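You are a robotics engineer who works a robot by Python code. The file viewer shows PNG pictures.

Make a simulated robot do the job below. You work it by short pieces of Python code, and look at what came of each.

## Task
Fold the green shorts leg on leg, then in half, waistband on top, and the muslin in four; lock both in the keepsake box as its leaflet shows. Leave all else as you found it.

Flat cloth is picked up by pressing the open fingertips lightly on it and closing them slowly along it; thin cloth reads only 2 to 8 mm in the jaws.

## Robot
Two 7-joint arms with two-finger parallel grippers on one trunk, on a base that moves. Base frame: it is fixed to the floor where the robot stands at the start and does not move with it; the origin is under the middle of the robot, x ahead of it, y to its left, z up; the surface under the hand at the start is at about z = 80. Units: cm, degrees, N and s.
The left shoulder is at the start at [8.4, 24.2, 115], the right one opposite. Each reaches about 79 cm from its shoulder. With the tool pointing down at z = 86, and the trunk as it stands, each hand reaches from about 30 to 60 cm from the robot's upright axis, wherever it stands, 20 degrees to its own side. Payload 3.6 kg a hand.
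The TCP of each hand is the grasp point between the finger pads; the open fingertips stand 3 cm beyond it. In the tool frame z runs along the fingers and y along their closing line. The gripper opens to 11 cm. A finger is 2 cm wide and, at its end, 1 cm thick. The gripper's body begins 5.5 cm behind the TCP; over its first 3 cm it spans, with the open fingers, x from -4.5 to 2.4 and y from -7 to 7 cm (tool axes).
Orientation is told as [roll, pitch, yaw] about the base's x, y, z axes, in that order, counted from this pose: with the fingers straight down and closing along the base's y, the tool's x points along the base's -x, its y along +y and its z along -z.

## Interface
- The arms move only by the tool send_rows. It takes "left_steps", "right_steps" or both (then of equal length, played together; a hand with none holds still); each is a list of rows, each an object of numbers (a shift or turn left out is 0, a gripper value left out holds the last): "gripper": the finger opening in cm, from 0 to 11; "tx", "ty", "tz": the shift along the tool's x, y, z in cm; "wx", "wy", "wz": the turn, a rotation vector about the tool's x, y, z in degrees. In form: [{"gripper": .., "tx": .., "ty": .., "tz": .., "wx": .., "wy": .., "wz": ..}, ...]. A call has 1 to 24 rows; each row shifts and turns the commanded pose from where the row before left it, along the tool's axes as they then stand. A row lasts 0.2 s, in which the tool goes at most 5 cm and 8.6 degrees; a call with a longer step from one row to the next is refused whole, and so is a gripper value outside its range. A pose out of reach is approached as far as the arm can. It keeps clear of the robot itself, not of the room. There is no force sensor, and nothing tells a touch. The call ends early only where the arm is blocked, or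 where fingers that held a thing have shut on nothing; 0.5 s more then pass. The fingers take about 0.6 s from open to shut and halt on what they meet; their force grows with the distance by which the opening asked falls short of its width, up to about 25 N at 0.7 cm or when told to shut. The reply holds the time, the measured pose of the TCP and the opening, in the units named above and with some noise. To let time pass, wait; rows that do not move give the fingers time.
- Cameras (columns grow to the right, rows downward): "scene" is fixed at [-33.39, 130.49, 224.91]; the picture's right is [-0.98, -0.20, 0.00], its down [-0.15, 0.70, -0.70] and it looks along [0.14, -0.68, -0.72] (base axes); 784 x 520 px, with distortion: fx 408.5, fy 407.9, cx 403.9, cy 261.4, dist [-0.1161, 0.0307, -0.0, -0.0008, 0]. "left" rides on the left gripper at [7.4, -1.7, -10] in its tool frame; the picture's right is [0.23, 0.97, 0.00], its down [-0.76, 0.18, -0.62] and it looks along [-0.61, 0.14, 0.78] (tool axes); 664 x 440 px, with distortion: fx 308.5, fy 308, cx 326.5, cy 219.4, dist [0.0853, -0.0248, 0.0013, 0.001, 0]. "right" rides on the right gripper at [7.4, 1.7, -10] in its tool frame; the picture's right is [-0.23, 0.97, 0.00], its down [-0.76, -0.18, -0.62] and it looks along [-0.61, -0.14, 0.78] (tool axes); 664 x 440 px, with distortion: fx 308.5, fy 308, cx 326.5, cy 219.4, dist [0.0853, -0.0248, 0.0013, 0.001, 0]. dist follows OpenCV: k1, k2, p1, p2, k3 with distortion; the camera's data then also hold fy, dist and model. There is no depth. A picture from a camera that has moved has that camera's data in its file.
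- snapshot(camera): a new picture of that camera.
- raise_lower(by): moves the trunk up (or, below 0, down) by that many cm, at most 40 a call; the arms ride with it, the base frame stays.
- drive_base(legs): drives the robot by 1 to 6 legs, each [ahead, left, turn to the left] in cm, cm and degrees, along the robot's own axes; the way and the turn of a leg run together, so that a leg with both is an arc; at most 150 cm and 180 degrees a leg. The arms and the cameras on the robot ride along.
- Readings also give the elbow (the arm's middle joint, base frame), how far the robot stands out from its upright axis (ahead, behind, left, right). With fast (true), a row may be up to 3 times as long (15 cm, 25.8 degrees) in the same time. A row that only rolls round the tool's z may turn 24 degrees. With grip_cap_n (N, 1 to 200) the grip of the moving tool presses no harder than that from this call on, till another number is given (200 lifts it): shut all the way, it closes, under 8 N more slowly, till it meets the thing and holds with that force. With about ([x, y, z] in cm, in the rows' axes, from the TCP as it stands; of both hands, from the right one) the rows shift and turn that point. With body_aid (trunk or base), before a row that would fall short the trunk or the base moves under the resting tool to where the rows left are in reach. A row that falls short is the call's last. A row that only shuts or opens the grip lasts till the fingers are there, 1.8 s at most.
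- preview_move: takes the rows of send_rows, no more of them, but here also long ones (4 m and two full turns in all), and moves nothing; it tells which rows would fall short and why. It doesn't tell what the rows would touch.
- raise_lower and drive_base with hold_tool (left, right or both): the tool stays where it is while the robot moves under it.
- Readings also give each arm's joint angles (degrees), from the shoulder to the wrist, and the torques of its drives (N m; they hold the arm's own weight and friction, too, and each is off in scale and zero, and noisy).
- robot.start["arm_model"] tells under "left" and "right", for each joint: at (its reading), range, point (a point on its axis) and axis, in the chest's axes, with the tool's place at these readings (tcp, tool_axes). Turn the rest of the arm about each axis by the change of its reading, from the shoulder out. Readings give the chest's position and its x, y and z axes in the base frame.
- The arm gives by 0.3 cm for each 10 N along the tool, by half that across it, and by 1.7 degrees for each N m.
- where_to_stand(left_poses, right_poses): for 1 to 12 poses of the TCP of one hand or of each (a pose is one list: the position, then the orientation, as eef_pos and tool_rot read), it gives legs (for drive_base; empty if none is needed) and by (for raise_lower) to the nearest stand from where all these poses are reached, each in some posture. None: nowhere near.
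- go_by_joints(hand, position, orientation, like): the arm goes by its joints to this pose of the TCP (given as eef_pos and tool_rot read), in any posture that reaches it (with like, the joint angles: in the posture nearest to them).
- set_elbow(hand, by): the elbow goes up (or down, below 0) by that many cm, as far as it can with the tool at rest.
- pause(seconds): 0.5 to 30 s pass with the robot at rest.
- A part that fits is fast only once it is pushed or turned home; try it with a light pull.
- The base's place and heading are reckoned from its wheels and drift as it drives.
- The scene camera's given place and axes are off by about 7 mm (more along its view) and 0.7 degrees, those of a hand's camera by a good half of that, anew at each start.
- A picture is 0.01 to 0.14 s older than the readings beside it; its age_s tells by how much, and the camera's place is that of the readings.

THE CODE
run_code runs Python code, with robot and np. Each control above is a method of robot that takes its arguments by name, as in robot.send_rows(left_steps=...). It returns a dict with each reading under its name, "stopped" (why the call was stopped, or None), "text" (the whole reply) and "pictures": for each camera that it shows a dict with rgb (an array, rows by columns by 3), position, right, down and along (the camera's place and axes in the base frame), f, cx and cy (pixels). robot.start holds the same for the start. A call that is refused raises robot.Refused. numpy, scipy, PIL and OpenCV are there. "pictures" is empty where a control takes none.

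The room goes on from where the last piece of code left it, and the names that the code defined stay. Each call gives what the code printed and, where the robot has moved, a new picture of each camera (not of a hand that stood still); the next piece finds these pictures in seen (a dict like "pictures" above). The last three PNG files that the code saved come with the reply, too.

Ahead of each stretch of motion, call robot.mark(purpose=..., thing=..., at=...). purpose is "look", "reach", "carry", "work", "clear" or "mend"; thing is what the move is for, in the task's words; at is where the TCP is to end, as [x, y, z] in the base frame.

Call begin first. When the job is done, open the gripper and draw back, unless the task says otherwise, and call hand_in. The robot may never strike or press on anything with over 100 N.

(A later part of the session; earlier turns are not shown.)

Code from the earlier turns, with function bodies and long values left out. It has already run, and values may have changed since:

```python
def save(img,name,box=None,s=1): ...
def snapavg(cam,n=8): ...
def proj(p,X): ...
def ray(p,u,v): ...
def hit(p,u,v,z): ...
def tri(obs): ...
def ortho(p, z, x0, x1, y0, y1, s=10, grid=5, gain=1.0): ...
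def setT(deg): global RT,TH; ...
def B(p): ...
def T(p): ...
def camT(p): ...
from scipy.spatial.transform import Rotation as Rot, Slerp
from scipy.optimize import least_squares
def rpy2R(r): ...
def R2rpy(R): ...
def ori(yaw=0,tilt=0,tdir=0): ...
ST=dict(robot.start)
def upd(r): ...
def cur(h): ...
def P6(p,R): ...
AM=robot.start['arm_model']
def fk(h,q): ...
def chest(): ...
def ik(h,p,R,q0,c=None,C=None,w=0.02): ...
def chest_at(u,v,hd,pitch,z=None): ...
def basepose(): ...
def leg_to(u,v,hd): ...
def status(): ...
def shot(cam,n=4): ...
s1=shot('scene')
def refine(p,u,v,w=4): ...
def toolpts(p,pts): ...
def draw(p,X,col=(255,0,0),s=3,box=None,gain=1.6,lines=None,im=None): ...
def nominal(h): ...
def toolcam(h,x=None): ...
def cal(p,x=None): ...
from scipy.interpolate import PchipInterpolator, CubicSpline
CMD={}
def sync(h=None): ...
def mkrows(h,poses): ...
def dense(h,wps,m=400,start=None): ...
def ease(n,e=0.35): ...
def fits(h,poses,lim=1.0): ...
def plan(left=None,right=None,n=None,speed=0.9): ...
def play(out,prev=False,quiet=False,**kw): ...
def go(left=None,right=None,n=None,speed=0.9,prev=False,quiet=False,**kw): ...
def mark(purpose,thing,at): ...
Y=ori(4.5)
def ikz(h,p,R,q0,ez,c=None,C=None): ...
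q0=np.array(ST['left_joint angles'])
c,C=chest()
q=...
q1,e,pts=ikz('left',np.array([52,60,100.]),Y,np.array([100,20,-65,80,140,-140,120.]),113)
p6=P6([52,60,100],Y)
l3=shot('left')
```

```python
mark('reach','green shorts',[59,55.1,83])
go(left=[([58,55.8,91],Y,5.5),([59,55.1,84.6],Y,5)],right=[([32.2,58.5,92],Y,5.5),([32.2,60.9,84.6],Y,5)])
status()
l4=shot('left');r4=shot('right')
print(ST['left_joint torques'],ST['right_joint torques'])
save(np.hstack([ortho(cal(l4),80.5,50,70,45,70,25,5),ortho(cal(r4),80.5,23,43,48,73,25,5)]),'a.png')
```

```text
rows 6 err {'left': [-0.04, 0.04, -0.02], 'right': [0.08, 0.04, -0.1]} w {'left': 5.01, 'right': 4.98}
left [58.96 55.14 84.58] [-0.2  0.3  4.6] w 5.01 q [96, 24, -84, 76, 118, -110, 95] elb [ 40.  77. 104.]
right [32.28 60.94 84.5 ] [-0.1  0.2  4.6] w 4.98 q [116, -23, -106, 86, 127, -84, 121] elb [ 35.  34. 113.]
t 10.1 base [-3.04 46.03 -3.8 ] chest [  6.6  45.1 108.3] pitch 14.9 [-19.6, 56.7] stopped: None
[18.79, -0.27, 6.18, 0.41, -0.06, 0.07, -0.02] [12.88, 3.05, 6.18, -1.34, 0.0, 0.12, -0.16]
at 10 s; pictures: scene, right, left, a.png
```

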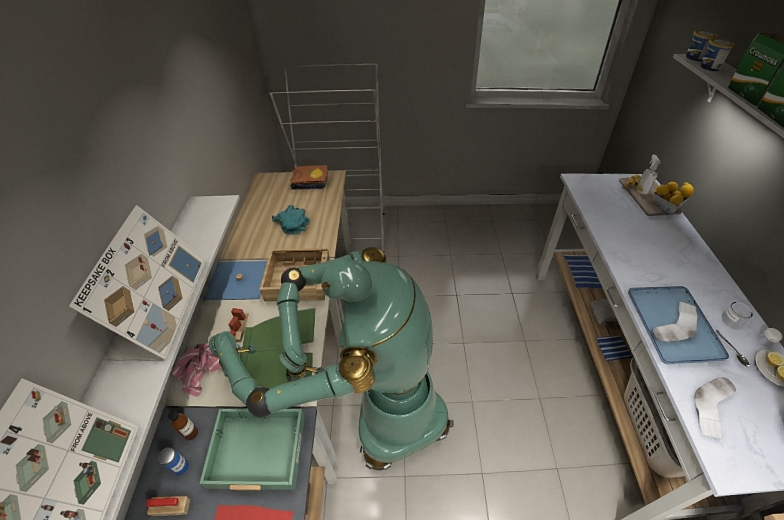

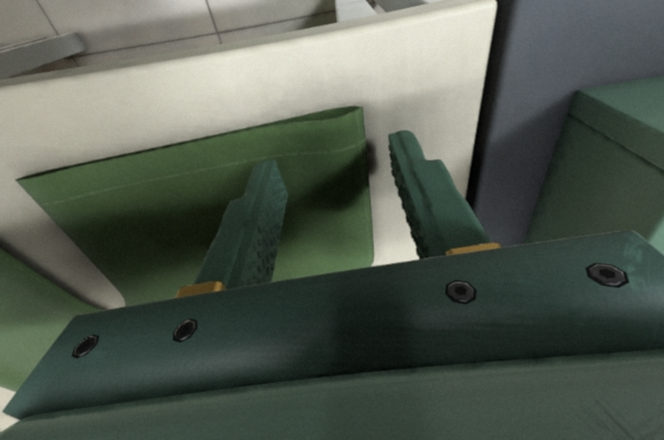

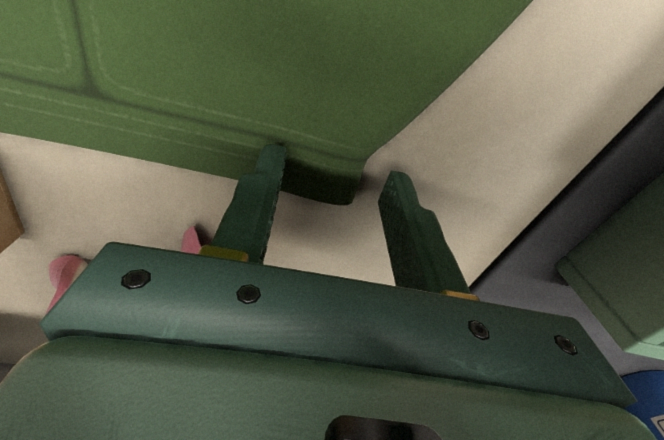

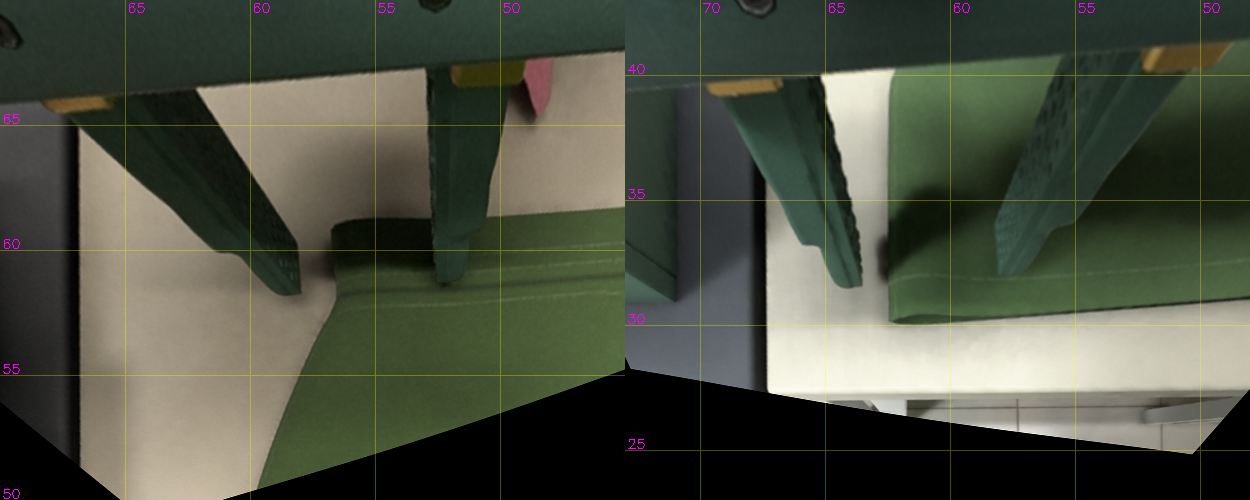

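```python
def jac(h):
    c,C=chest();q=np.array(ST[h+'_joint angles']);J=[]
    p0=fk(h,q)[0]
    for i in range(7):
        d=np.zeros(7);d[i]=0.1;J.append(C@(fk(h,q+d)[0]-p0)/np.radians(0.1)/100)
    return np.array(J)   # 7x3, m
def readavg(n=4):
    rs=[upd(robot.snapshot(camera='scene')) for _ in range(n)]
    return {h:(T(np.mean([r[h+'_eef_pos'] for r in rs],0)),np.mean([r[h+'_joint torques'] for r in rs],0)) for h in('left','right')}
def force(h,t0,t1):
    J=jac(h);return -np.linalg.lstsq(J,np.array(t1)-np.array(t0),rcond=None)[0]
a0=readavg();z=84.6;done={'left':False,'right':False}
for z in(83.8,83.45,83.15,82.9,82.7):
    out={h:[(np.r_[CMD[h][0][:2],z],CMD[h][1],None)] for h in done if not done[h]}
    if not out:break
    play(out,quiet=True);a=readavg()
    for h in out:
        dz=a[h][0][2]-z;F=force(h,a0[h][1],a[h][1]);print(z,h,round(dz,2),np.round(F,1),np.round(a[h][1],2))
        if dz>0.12: done[h]=True
```

```text
Traceback (most recent call last):
  File "code15", line 13, in <module>
    a0=readavg();z=84.6;done={'left':False,'right':False}
  File "code15", line 10, in readavg
    return {h:(T(np.mean([r[h+'_eef_pos'] for r in rs],0)),np.mean([r[h+'_joint torques'] for r in rs],0)) for h in('left','right')}
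                          ~^^^^^^^^^^^^^^
KeyError: 'left_eef_pos'
at 10 s; pictures: none, as the robot has not moved
```

```python
def touch(zs,hands=('left','right'),thr=0.12):
    t0={h:np.array(ST[h+'_joint torques']) for h in hands};done={h:False for h in hands}
    for z in zs:
        out={h:[(np.r_[CMD[h][0][:2],z[h] if isinstance(z,dict) else z],CMD[h][1],None)] for h in done if not done[h]}
        if not out:break
        play(out,quiet=True)
        for h in out:
            dz=cur(h)[0][2]-CMD[h][0][2];F=force(h,t0[h],ST[h+'_joint torques']);print(h,round(CMD[h][0][2],2),'dz',round(dz,2),'F',np.round(F,1),ST[h+'_joint torques'])
            if dz>thr: done[h]=True
touch((83.7,83.35,83.05,82.8))
```

```text
left 83.7 dz 0.0 F [-1.9  0.9  2. ] [17.99, -0.36, 6.35, 0.02, -0.13, 0.16, -0.05]
right 83.7 dz -0.11 F [ 0.7 -2.8  1.6] [12.26, 1.96, 6.63, -1.4, -0.02, 0.15, -0.14]
left 83.35 dz 0.2 F [ 1.6 -0.3  4.6] [15.75, -0.03, 5.14, 0.63, 0.0, 0.17, -0.09]
right 83.35 dz -0.11 F [-0.  -3.9  4. ] [11.73, 1.91, 6.16, -1.65, -0.07, 0.19, -0.16]
right 83.05 dz 0.04 F [ 0.3 -1.6  6.5] [11.05, 2.19, 4.92, -1.05, 0.02, 0.1, -0.19]
right 82.8 dz 0.26 F [-0.7 -4.3 11.8] [10.24, 1.37, 3.86, -1.53, -0.01, 0.15, -0.19]
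at 12 s; pictures: scene, right, left
```

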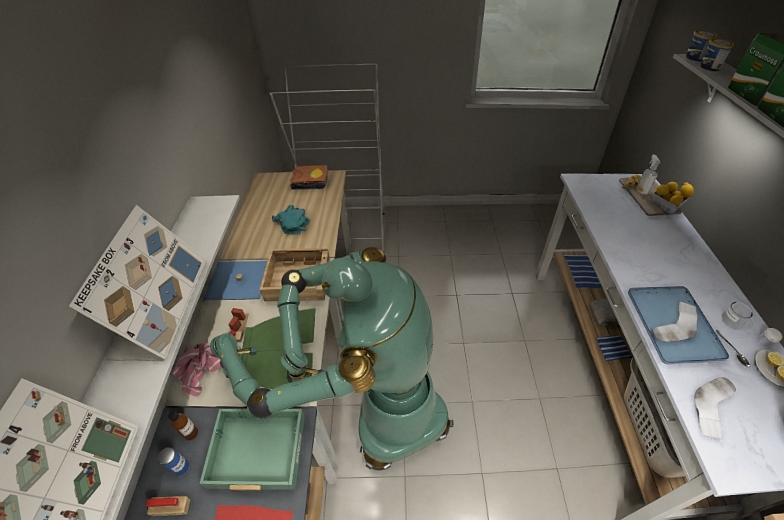

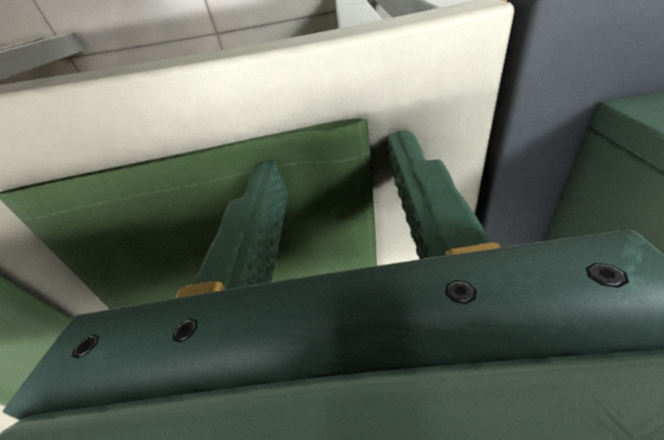

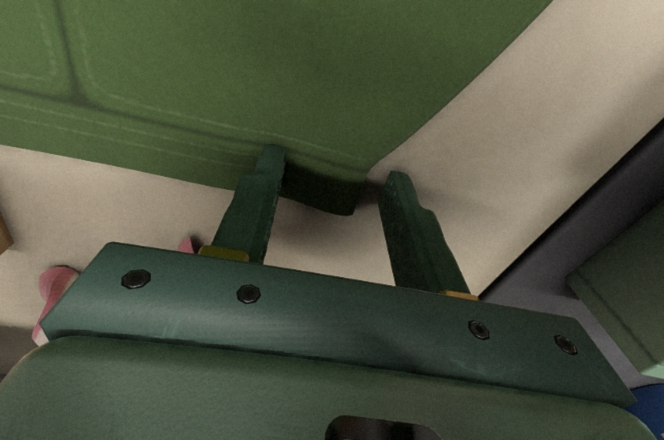

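```python
def pinch(hands,dz=None,step=0.6,shift=None):
    out={};w0=max(CMD[h][2] for h in hands);n=int(np.ceil((w0-1.3)/step))
    for h in hands:
        p,R,g=CMD[h];p=p+[0,0,(dz or {}).get(h,0)];sh=np.array((shift or {}).get(h,[0,0,0]),float)
        gs=list(np.linspace(g,1.3,n+1)[1:])+[0,0]
        out[h]=[(p+sh*(g-x)/g,R,float(x)) for x in gs]
    return play(out)
mark('work','green shorts',[59,55.1,83.4])
pinch(('left','right'),dz={'right':0.15});status()
```

```text
rows 9 err {'left': [-0.12, -0.04, 0.21], 'right': [0.07, -0.05, 0.15]} w {'left': 0.76, 'right': 0.45}
left [58.88 55.06 83.56] [-0.4  0.1  4.6] w 0.76 q [95, 24, -84, 76, 116, -109, 94] elb [ 40.  77. 103.]
right [32.27 60.85 83.1 ] [-0.1  0.   4.6] w 0.45 q [115, -23, -108, 86, 125, -82, 121] elb [ 35.  34. 112.]
t 20.3 base [-3.04 46.03 -3.8 ] chest [  6.5  45.1 108.3] pitch 14.8 [-19.6, 56.7] stopped: None
at 20 s; pictures: scene, right, left
```

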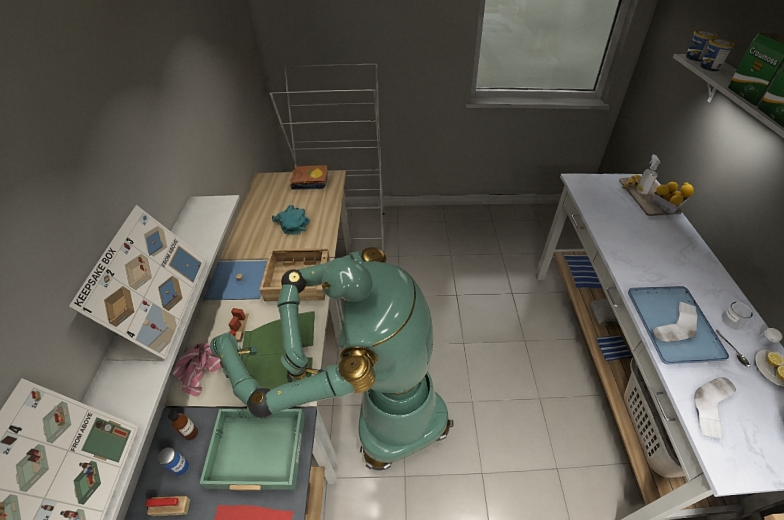

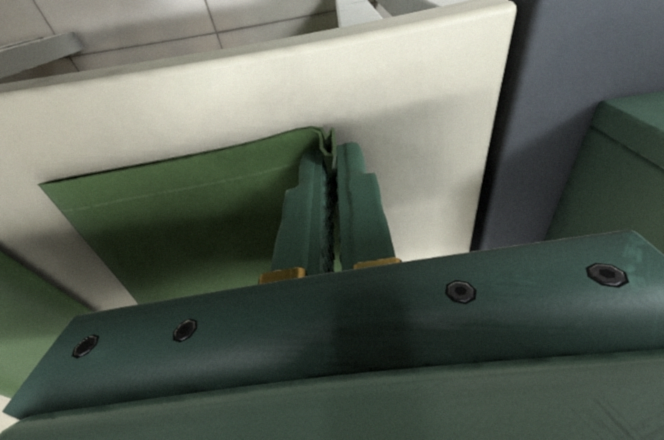

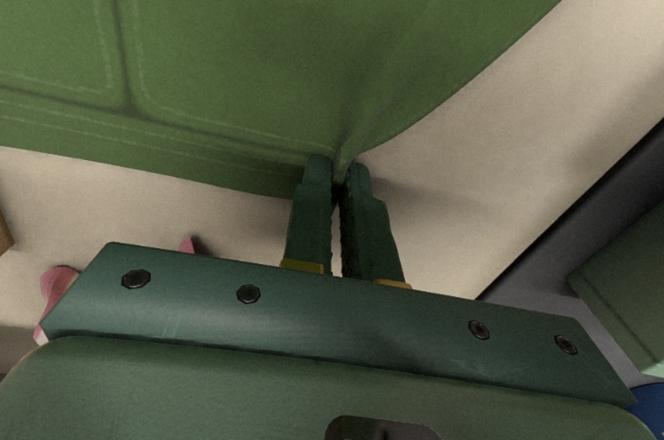

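```python
l5=shot('left');r5=shot('right');s5=shot('scene')
save(np.hstack([ortho(cal(l5),80.9,45,70,30,66,20,5),ortho(cal(r5),80.3,23,48,35,68,20,5)]),'a.png')
save(np.hstack([ortho(s1,80.5,24,72,12,70,11,5,1.2),ortho(s5,80.5,24,72,12,70,11,5,1.2)]),'b.png')
save(s5['rgb'],'c.png',(255,190,325,250),12)
```

```text
at 20 s; pictures: a.png, b.png, c.png
```

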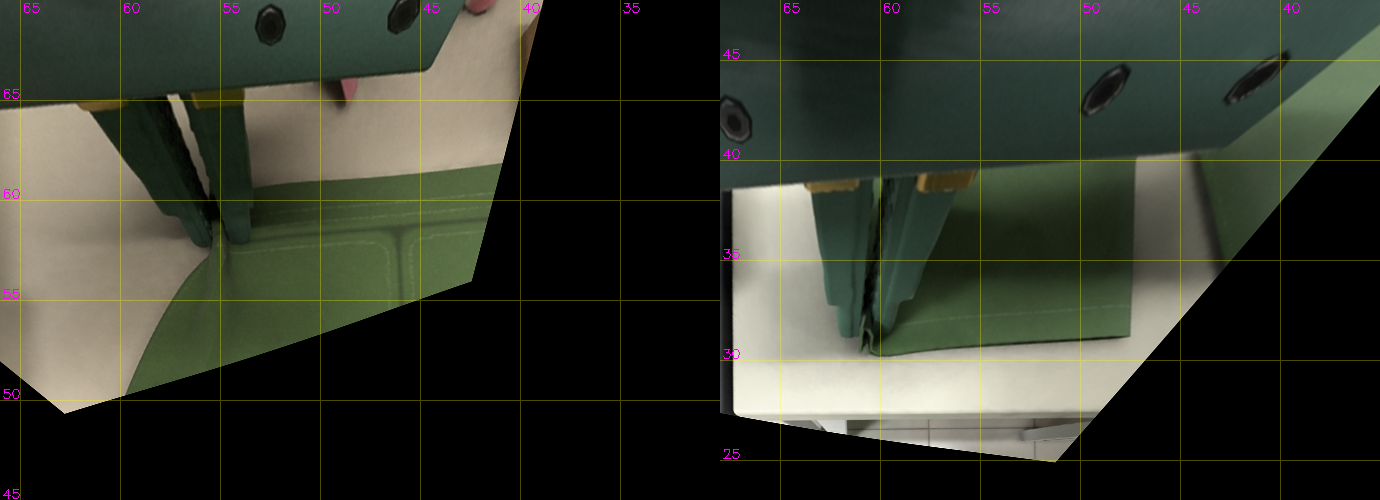

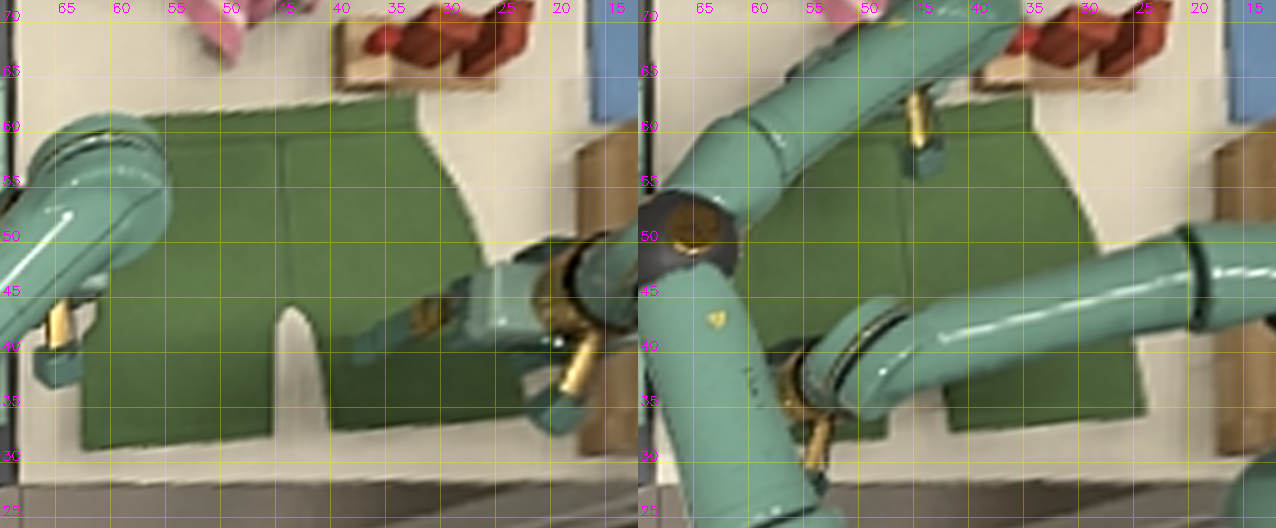

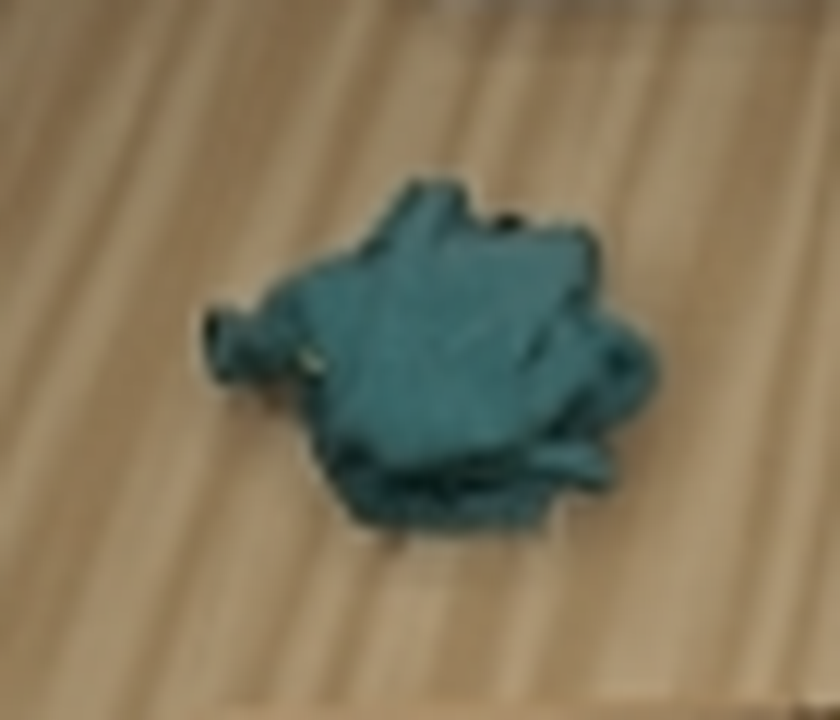

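```python
def arc(p0,p1,H,angs,R=None):
    p0=np.array(p0,float);p1=np.array(p1,float);o=[]
    for a in np.radians(angs):
        f=(1-np.cos(a))/2;p=p0+(p1-p0)*f;p[2]+=H*np.sin(a)
        o.append((p,R(f) if callable(R) else R,None))
    return o
angs=158*ease(18,0.5)
pl0=CMD['left'][0].copy();pr0=CMD['right'][0].copy()
pl1=np.array([60.1,37.1,84.8]);pr1=np.array([34.4,28.3,84.3])
out={'left':arc(pl0,pl1,6.8,angs,Y),'right':arc(pr0,pr1,12.5,angs,Y)}
print(fits('left',out['left']),fits('right',out['right']))
r=play(out,prev=True)
if 'every row' in r['text']:
    mark('work','green shorts',pl1);play(out);status()
    l6=shot('left');r6=shot('right');s6=shot('scene')
    save(s6['rgb'],'a.png',(200,270,350,410),7)
```

```text
True True
every row is in reach
rows 18 err {'left': [-0.07, -0.03, 0.01], 'right': [0.04, -0.01, -0.06]} w {'left': 0.67, 'right': 0.45}
left [59.99 37.72 87.3 ] [-0.3  0.2  4.6] w 0.67 q [102, -11, -84, 36, 119, -111, 91] elb [ 40.  58. 106.]
right [34.36 29.48 88.87] [-0.  -0.1  4.6] w 0.45 q [122, 39, -107, 134, 122, -91, 111] elb [ 31.   2. 114.]
t 24.5 base [-3.04 46.03 -3.8 ] chest [  6.6  45.1 108.2] pitch 15.0 [-19.6, 56.7] stopped: None
at 24 s; pictures: scene, right, left, a.png
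```

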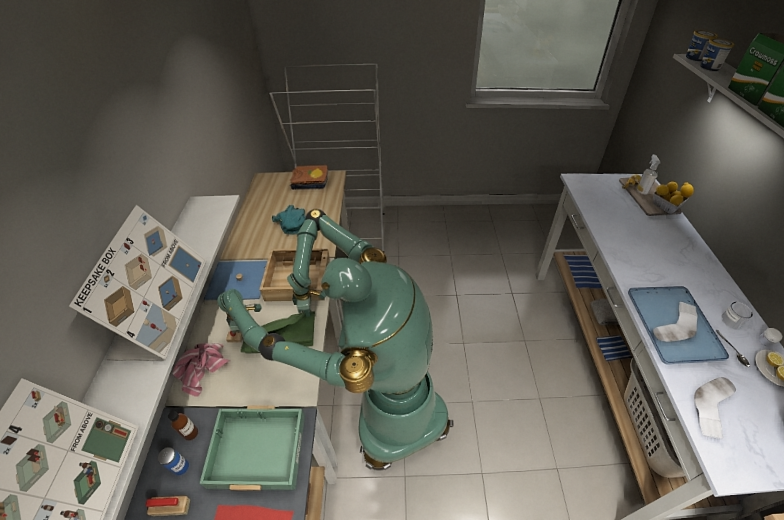

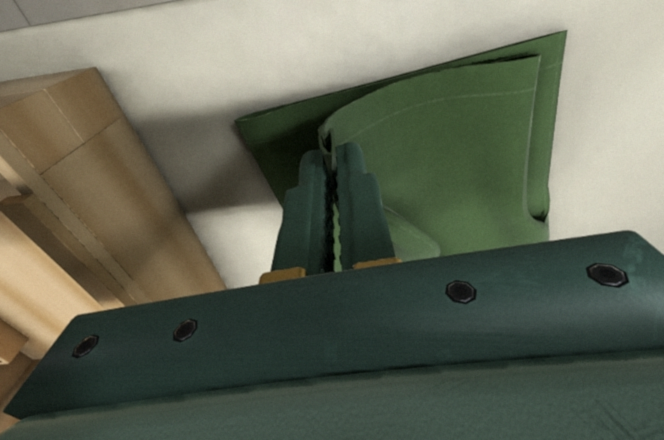

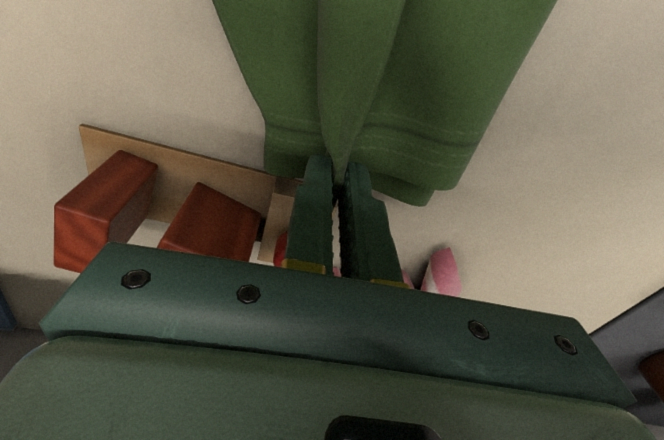

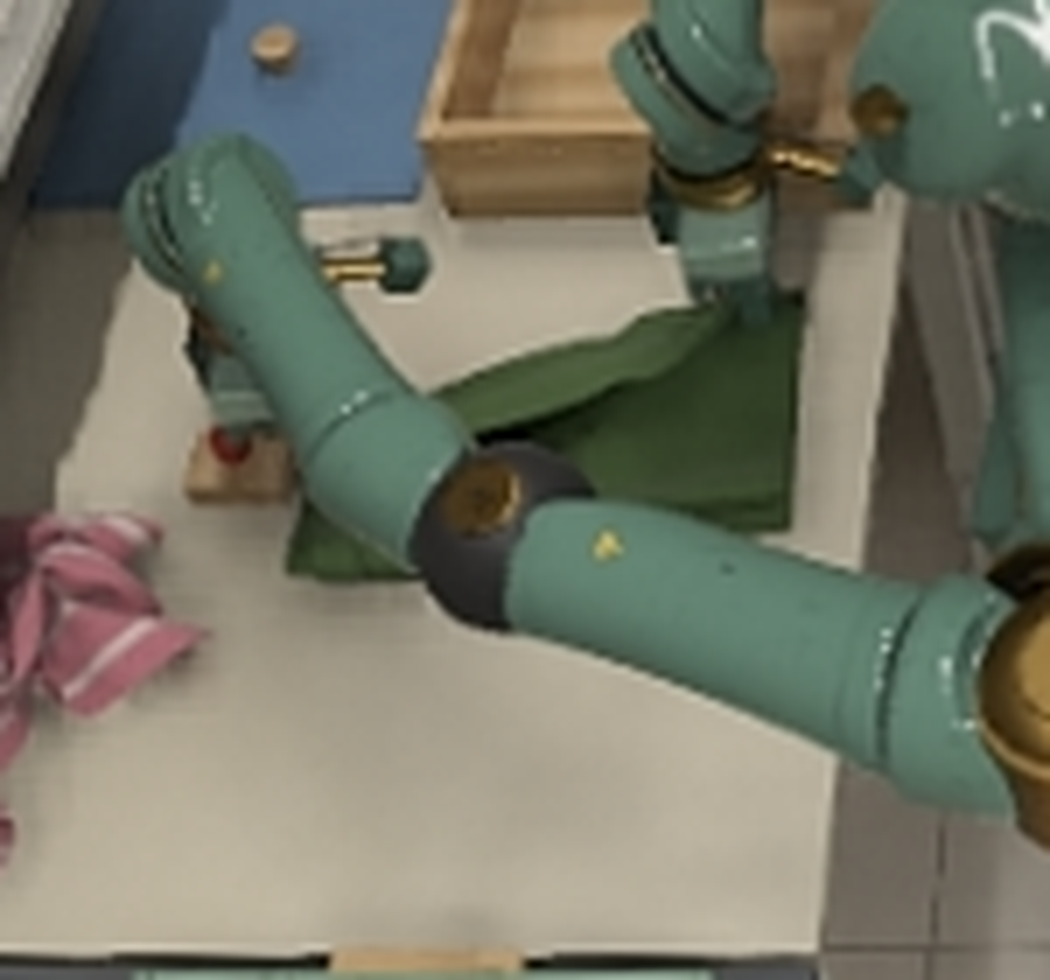

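```python
go(left=[([60.0,37.0,84.9],Y)],right=[([34.0,28.4,84.2],Y)],n=5)
mark('clear','green shorts',[58,38,92])
go(left=[([60.0,36.8,85.0],Y,7)],right=[([34.0,28.2,84.3],Y,7)],n=4)
go(left=[([59.8,36.5,88],Y,7),([54,42,97],Y,7)],right=[([34.0,28,88],Y,7),([33,26,99],Y,7)])
status()
l7=shot('left');r7=shot('right');s7=shot('scene')
save(np.hstack([ortho(cal(l7),81.2,25,70,18,55,18,5),ortho(cal(r7),80.8,25,70,18,55,18,5)]),'a.png')
```

```text
rows 5 err {'left': [-0.15, -0.05, 0.08], 'right': [0.04, -0.03, -0.04]} w {'left': 0.67, 'right': 0.45}
rows 4 err {'left': [-0.09, -0.01, 0.02], 'right': [-0.03, 0.03, -0.03]} w {'left': 6.97, 'right': 6.94}
rows 5 err {'left': [0.0, -0.03, 0.06], 'right': [0.05, -0.02, -0.04]} w {'left': 6.97, 'right': 6.94}
left [54.   41.97 97.06] [-0.2  0.1  4.5] w 6.97 q [111, 7, -83, 71, 136, -123, 116] elb [ 41.  68. 111.]
right [33.05 25.98 98.96] [-0.  -0.1  4.6] w 6.94 q [138, 48, -102, 134, 146, -101, 106] elb [ 25.  -2. 120.]
t 33.6 base [-3.04 46.03 -3.8 ] chest [  6.5  45.1 108.3] pitch 14.8 [-19.6, 56.7] stopped: None
at 34 s; pictures: scene, right, left, a.png
```

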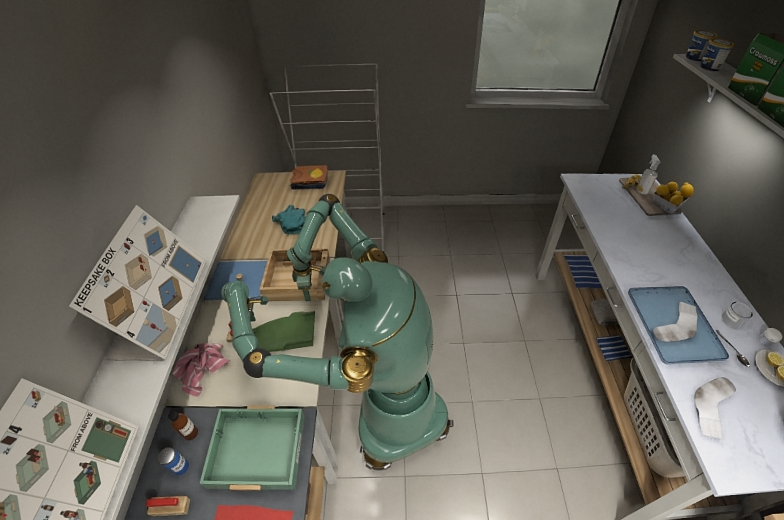

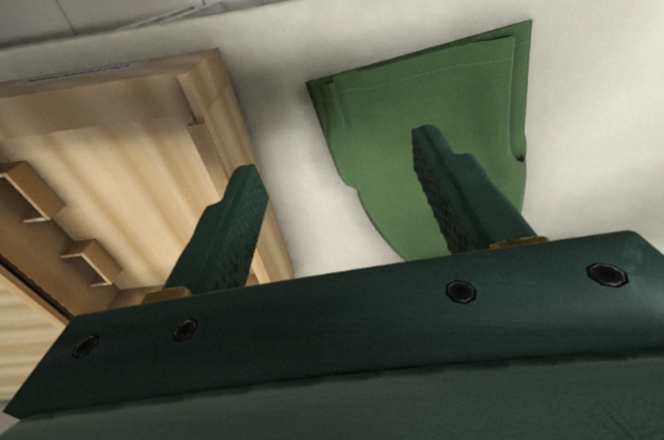

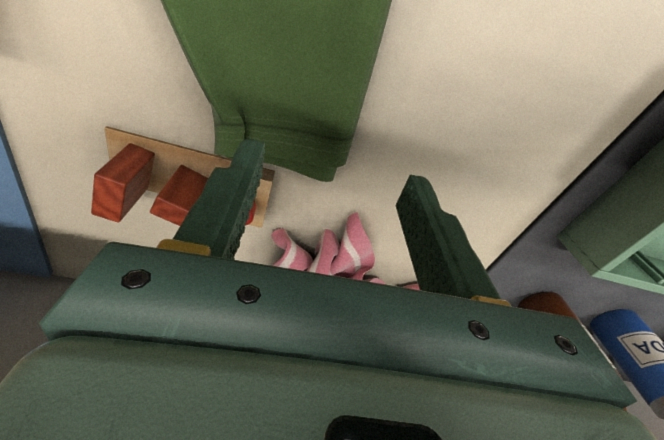

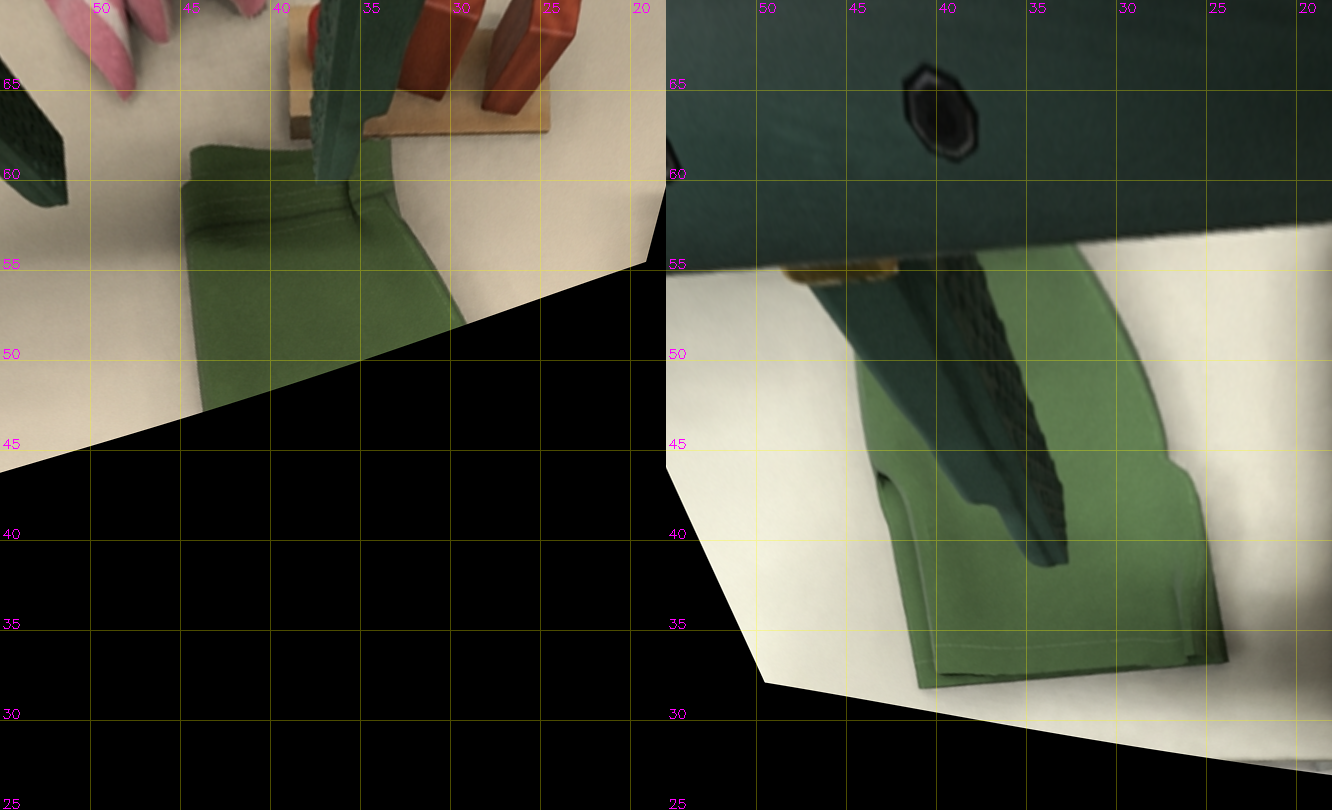

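```python
save(np.clip(l7['rgb']*1.7,0,255),'a.png',(180,90,400,220),6)
Y2=ori(-86)
go(left=[([59.6,41.2,89],Y2,6.5),([59.6,41.2,83.8],Y2),([48,40.4,93],Y2),([36.5,39.5,85.5],Y2)],right=[([30,16,101],Y,7)],prev=True,n=24)
```

```text
every row is in reach
at 34 s; pictures: scene, a.png
```

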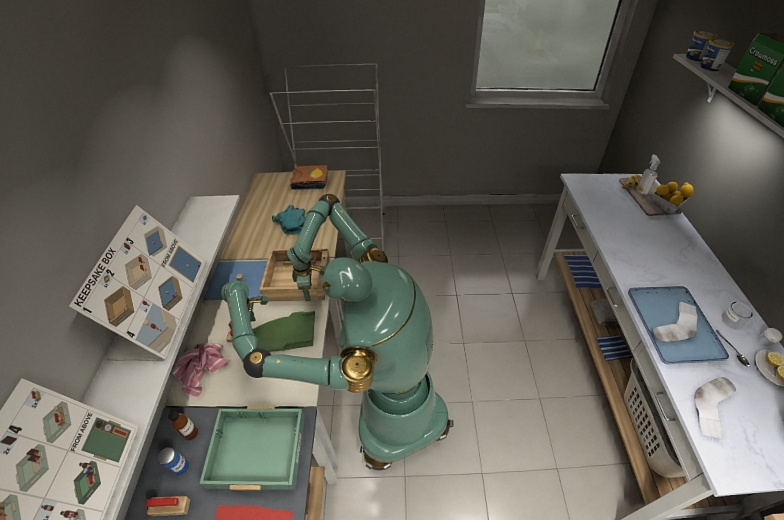

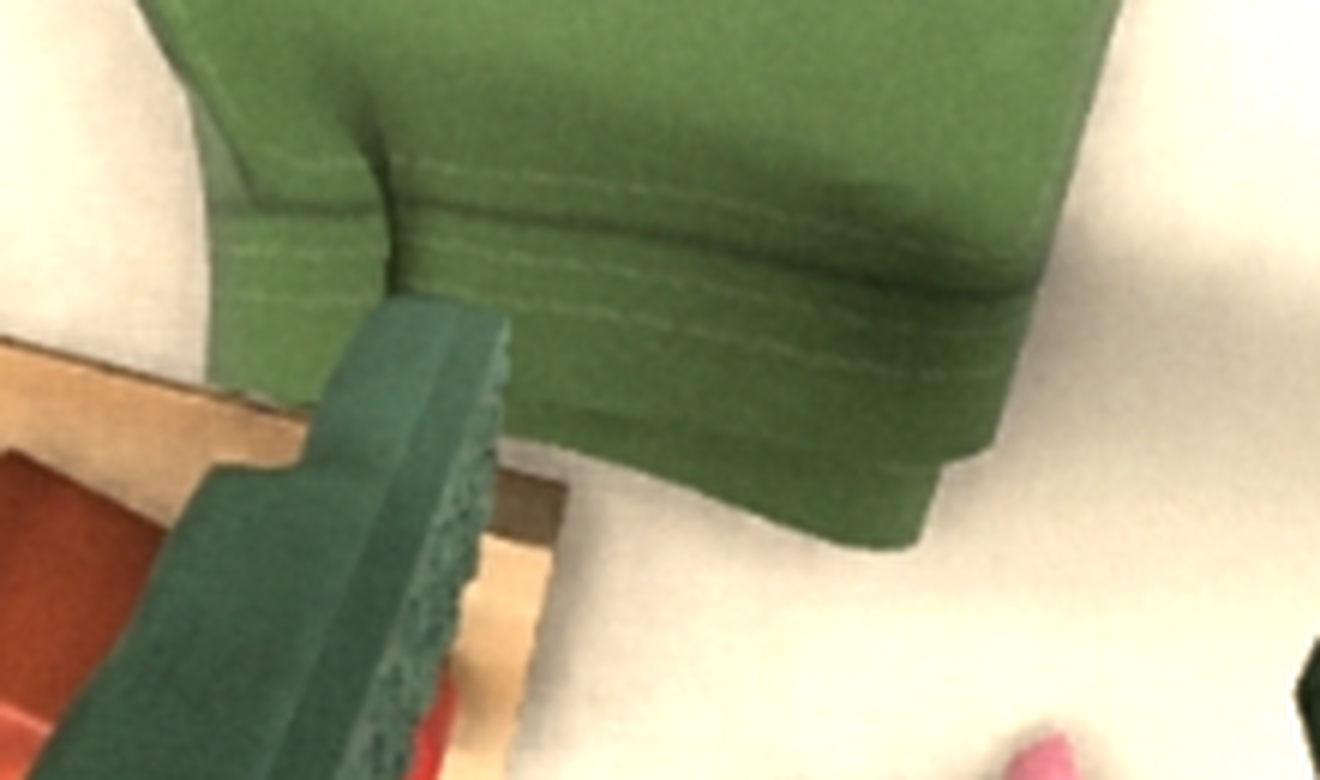

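```python
mark('reach','green shorts',[59.6,41.2,83.6])
go(left=[([59.3,41.3,89.5],ori(-80),6.5),([59.6,41.2,85.0],Y2)],right=[([32,12,101],ori(0),7)])
touch((84.0,83.65,83.4,83.2),hands=('left',),thr=0.17)
status()
r8=shot('right')
```

```text
rows 15 err {'left': [-0.06, -0.08, -0.01], 'right': [0.04, 0.02, 0.02]} w {'left': 6.69, 'right': 6.94}
left 84.0 dz -0.02 F [ 0.2  0.  -0.1] [18.71, -1.47, 3.82, 2.67, -0.1, 0.09, 0.02]
left 83.65 dz 0.1 F [1.  0.  1.1] [17.93, -1.67, 3.56, 2.6, -0.01, 0.06, 0.02]
left 83.4 dz 0.25 F [-3.   3.6  6.1] [16.36, -2.43, 3.32, 1.71, -0.19, 0.27, -0.03]
left [59.53 41.13 83.65] [  0.    0.  -85.9] w 6.66 q [88, -4, -64, 49, 101, -121, 7] elb [ 40.  62. 100.]
right [ 32.01  12.06 101.02] [ 0.1  0.  -0.1] w 6.94 q [146, 75, -107, 133, 156, -124, 97] elb [ 13.  -9. 114.]
t 38.7 base [-3.04 46.03 -3.8 ] chest [  6.5  45.1 108.4] pitch 14.8 [-19.6, 56.7] stopped: None
at 39 s; pictures: scene, right, left
```

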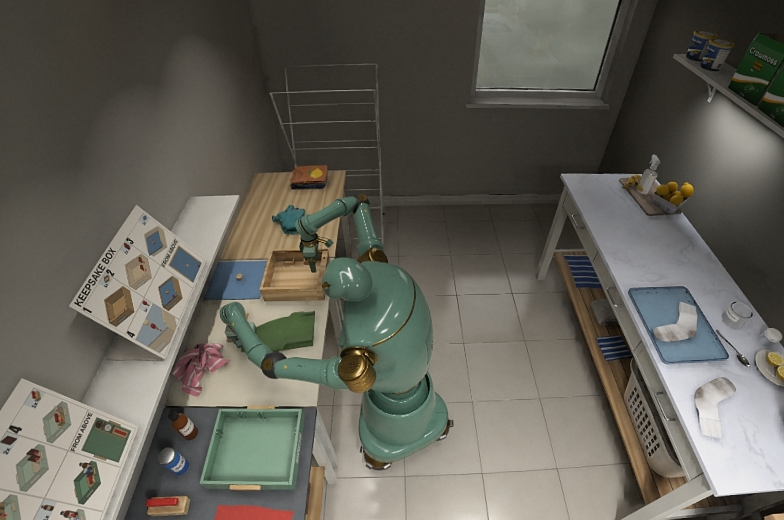

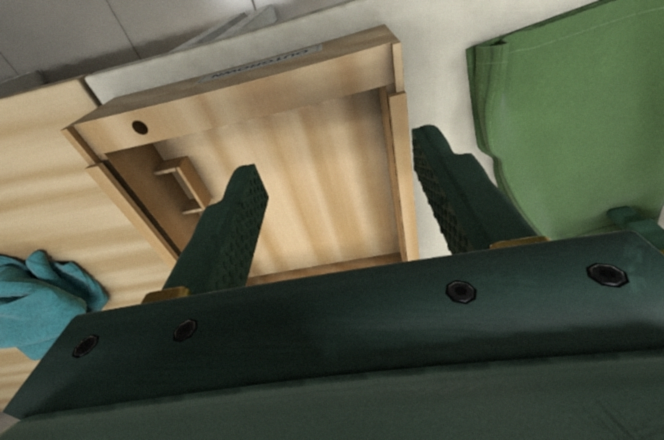

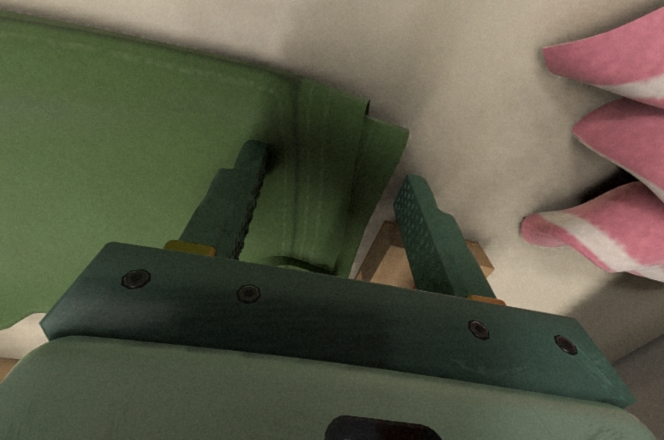

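```python
mark('work','green shorts',[57.3,41,83.5])
pinch(('left',),shift={'left':[-2.4,-0.15,0]},step=0.4);status()
l9=shot('left');r9=shot('right')
save(np.clip(l9['rgb']*1.7,0,255),'a.png',(180,60,480,280),4)
save(ortho(cal(r9),80.8,25,60,15,50,22,5),'b.png')
```

```text
rows 15 err {'left': [-0.01, -0.06, 0.24]} w {'left': 0.62}
left [57.19 40.99 83.64] [ -0.   -0.1 -86. ] w 0.62 q [86, -1, -66, 59, 105, -124, 15] elb [40. 64. 99.]
right [ 32.02  12.07 101.02] [ 0.1  0.  -0.1] w 6.94 q [146, 75, -107, 133, 156, -124, 97] elb [ 13.  -9. 114.]
t 42.0 base [-3.04 46.03 -3.8 ] chest [  6.5  45.1 108.3] pitch 14.8 [-19.6, 56.7] stopped: None
at 43 s; pictures: scene, left, a.png, b.png
```

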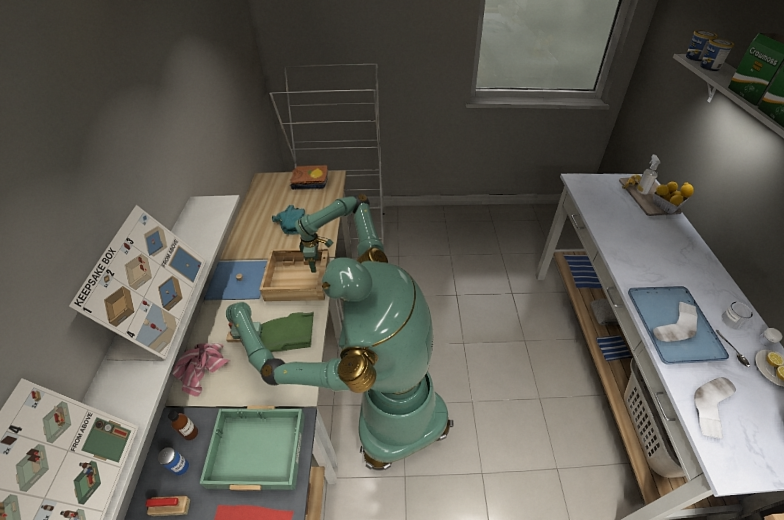

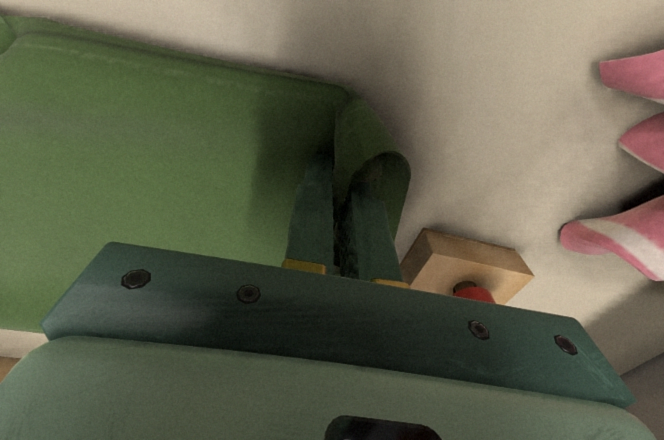

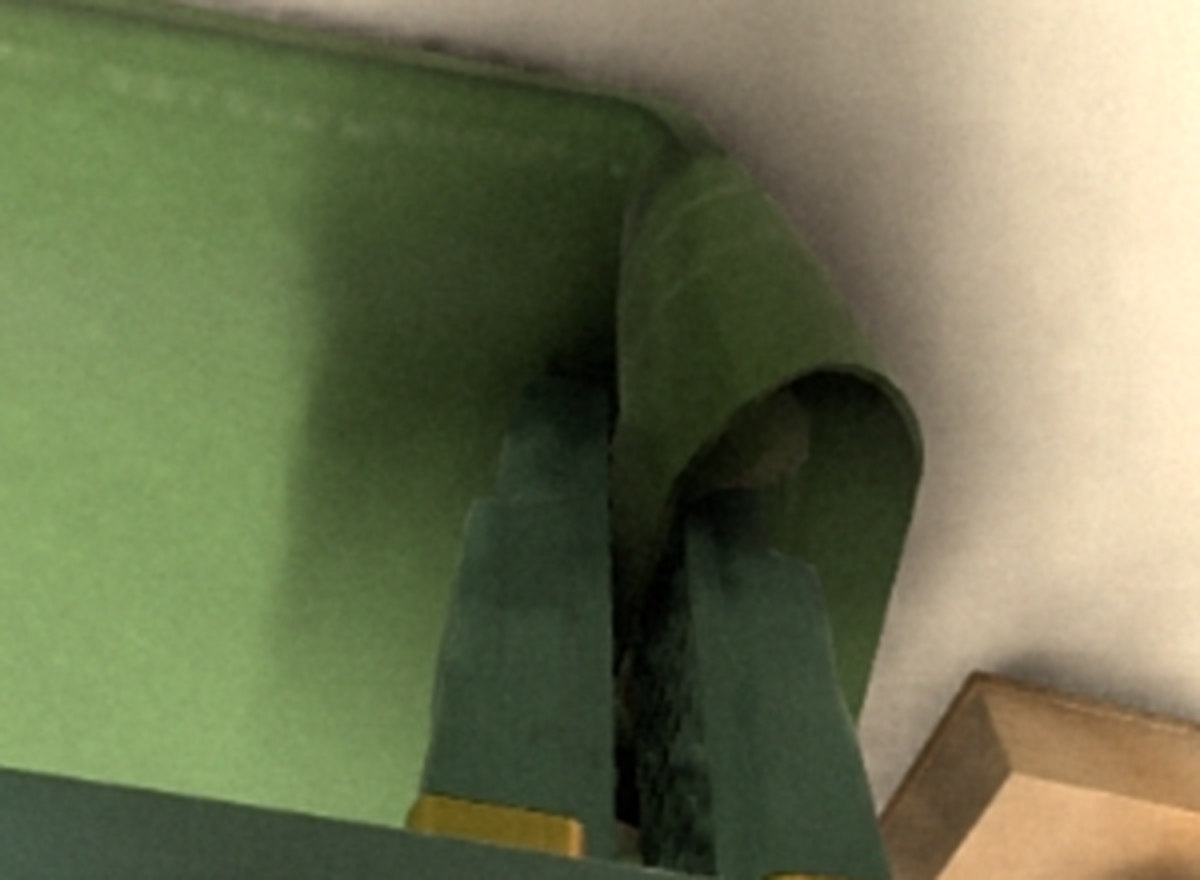

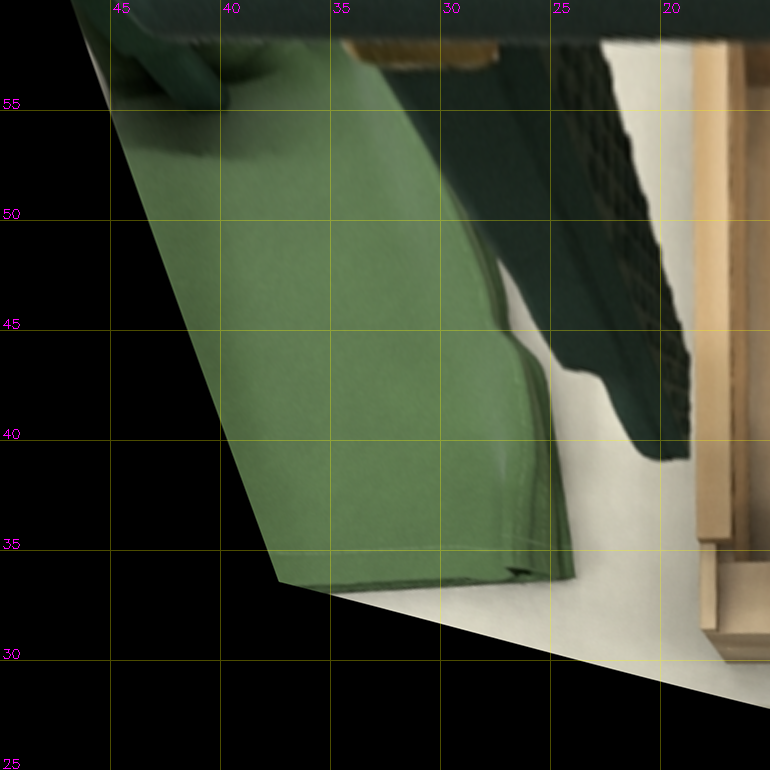

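```python
def tip2tcp(p,R): return np.array(p,float)-3*R[:,2]
def tip(h): return CMD[h][0]+3*CMD[h][1][:,2]
Rf=lambda f: ori(-86,18*f,4)
t0=tip('left');t1=np.array([37.8,39.7,82.6])
o=arc(t0,t1,7.8,163*ease(16,0.5),Rf);out={'left':[(tip2tcp(p,R),R,g) for p,R,g in o]}
r=play(out,prev=True)
if 'every row' in r['text']:
    mark('work','green shorts',tip2tcp(t1,Rf(1)));play(out);status()
    l10=shot('left');r10=shot('right');s10=shot('scene')
    save(s10['rgb'],'a.png',(220,280,340,380),8)
    save(np.clip(l10['rgb']*1.7,0,255),'b.png',(140,20,540,290),3)
```

```text
every row is in reach
rows 16 err {'left': [-0.07, -0.11, 0.08]} w {'left': 0.5}
left [37.25 39.55 87.77] [ 17.4   0.  -85.8] w 0.5 q [97, 4, -88, 116, 115, -129, 73] elb [ 41.  66. 104.]
right [ 32.04  12.05 101.01] [ 0.1  0.  -0.1] w 6.94 q [146, 75, -107, 133, 156, -124, 97] elb [ 13.  -9. 114.]
t 47.2 base [-3.04 46.03 -3.8 ] chest [  6.5  45.1 108.4] pitch 14.8 [-19.6, 56.7] stopped: None
at 49 s; pictures: scene, left, a.png, b.png
```

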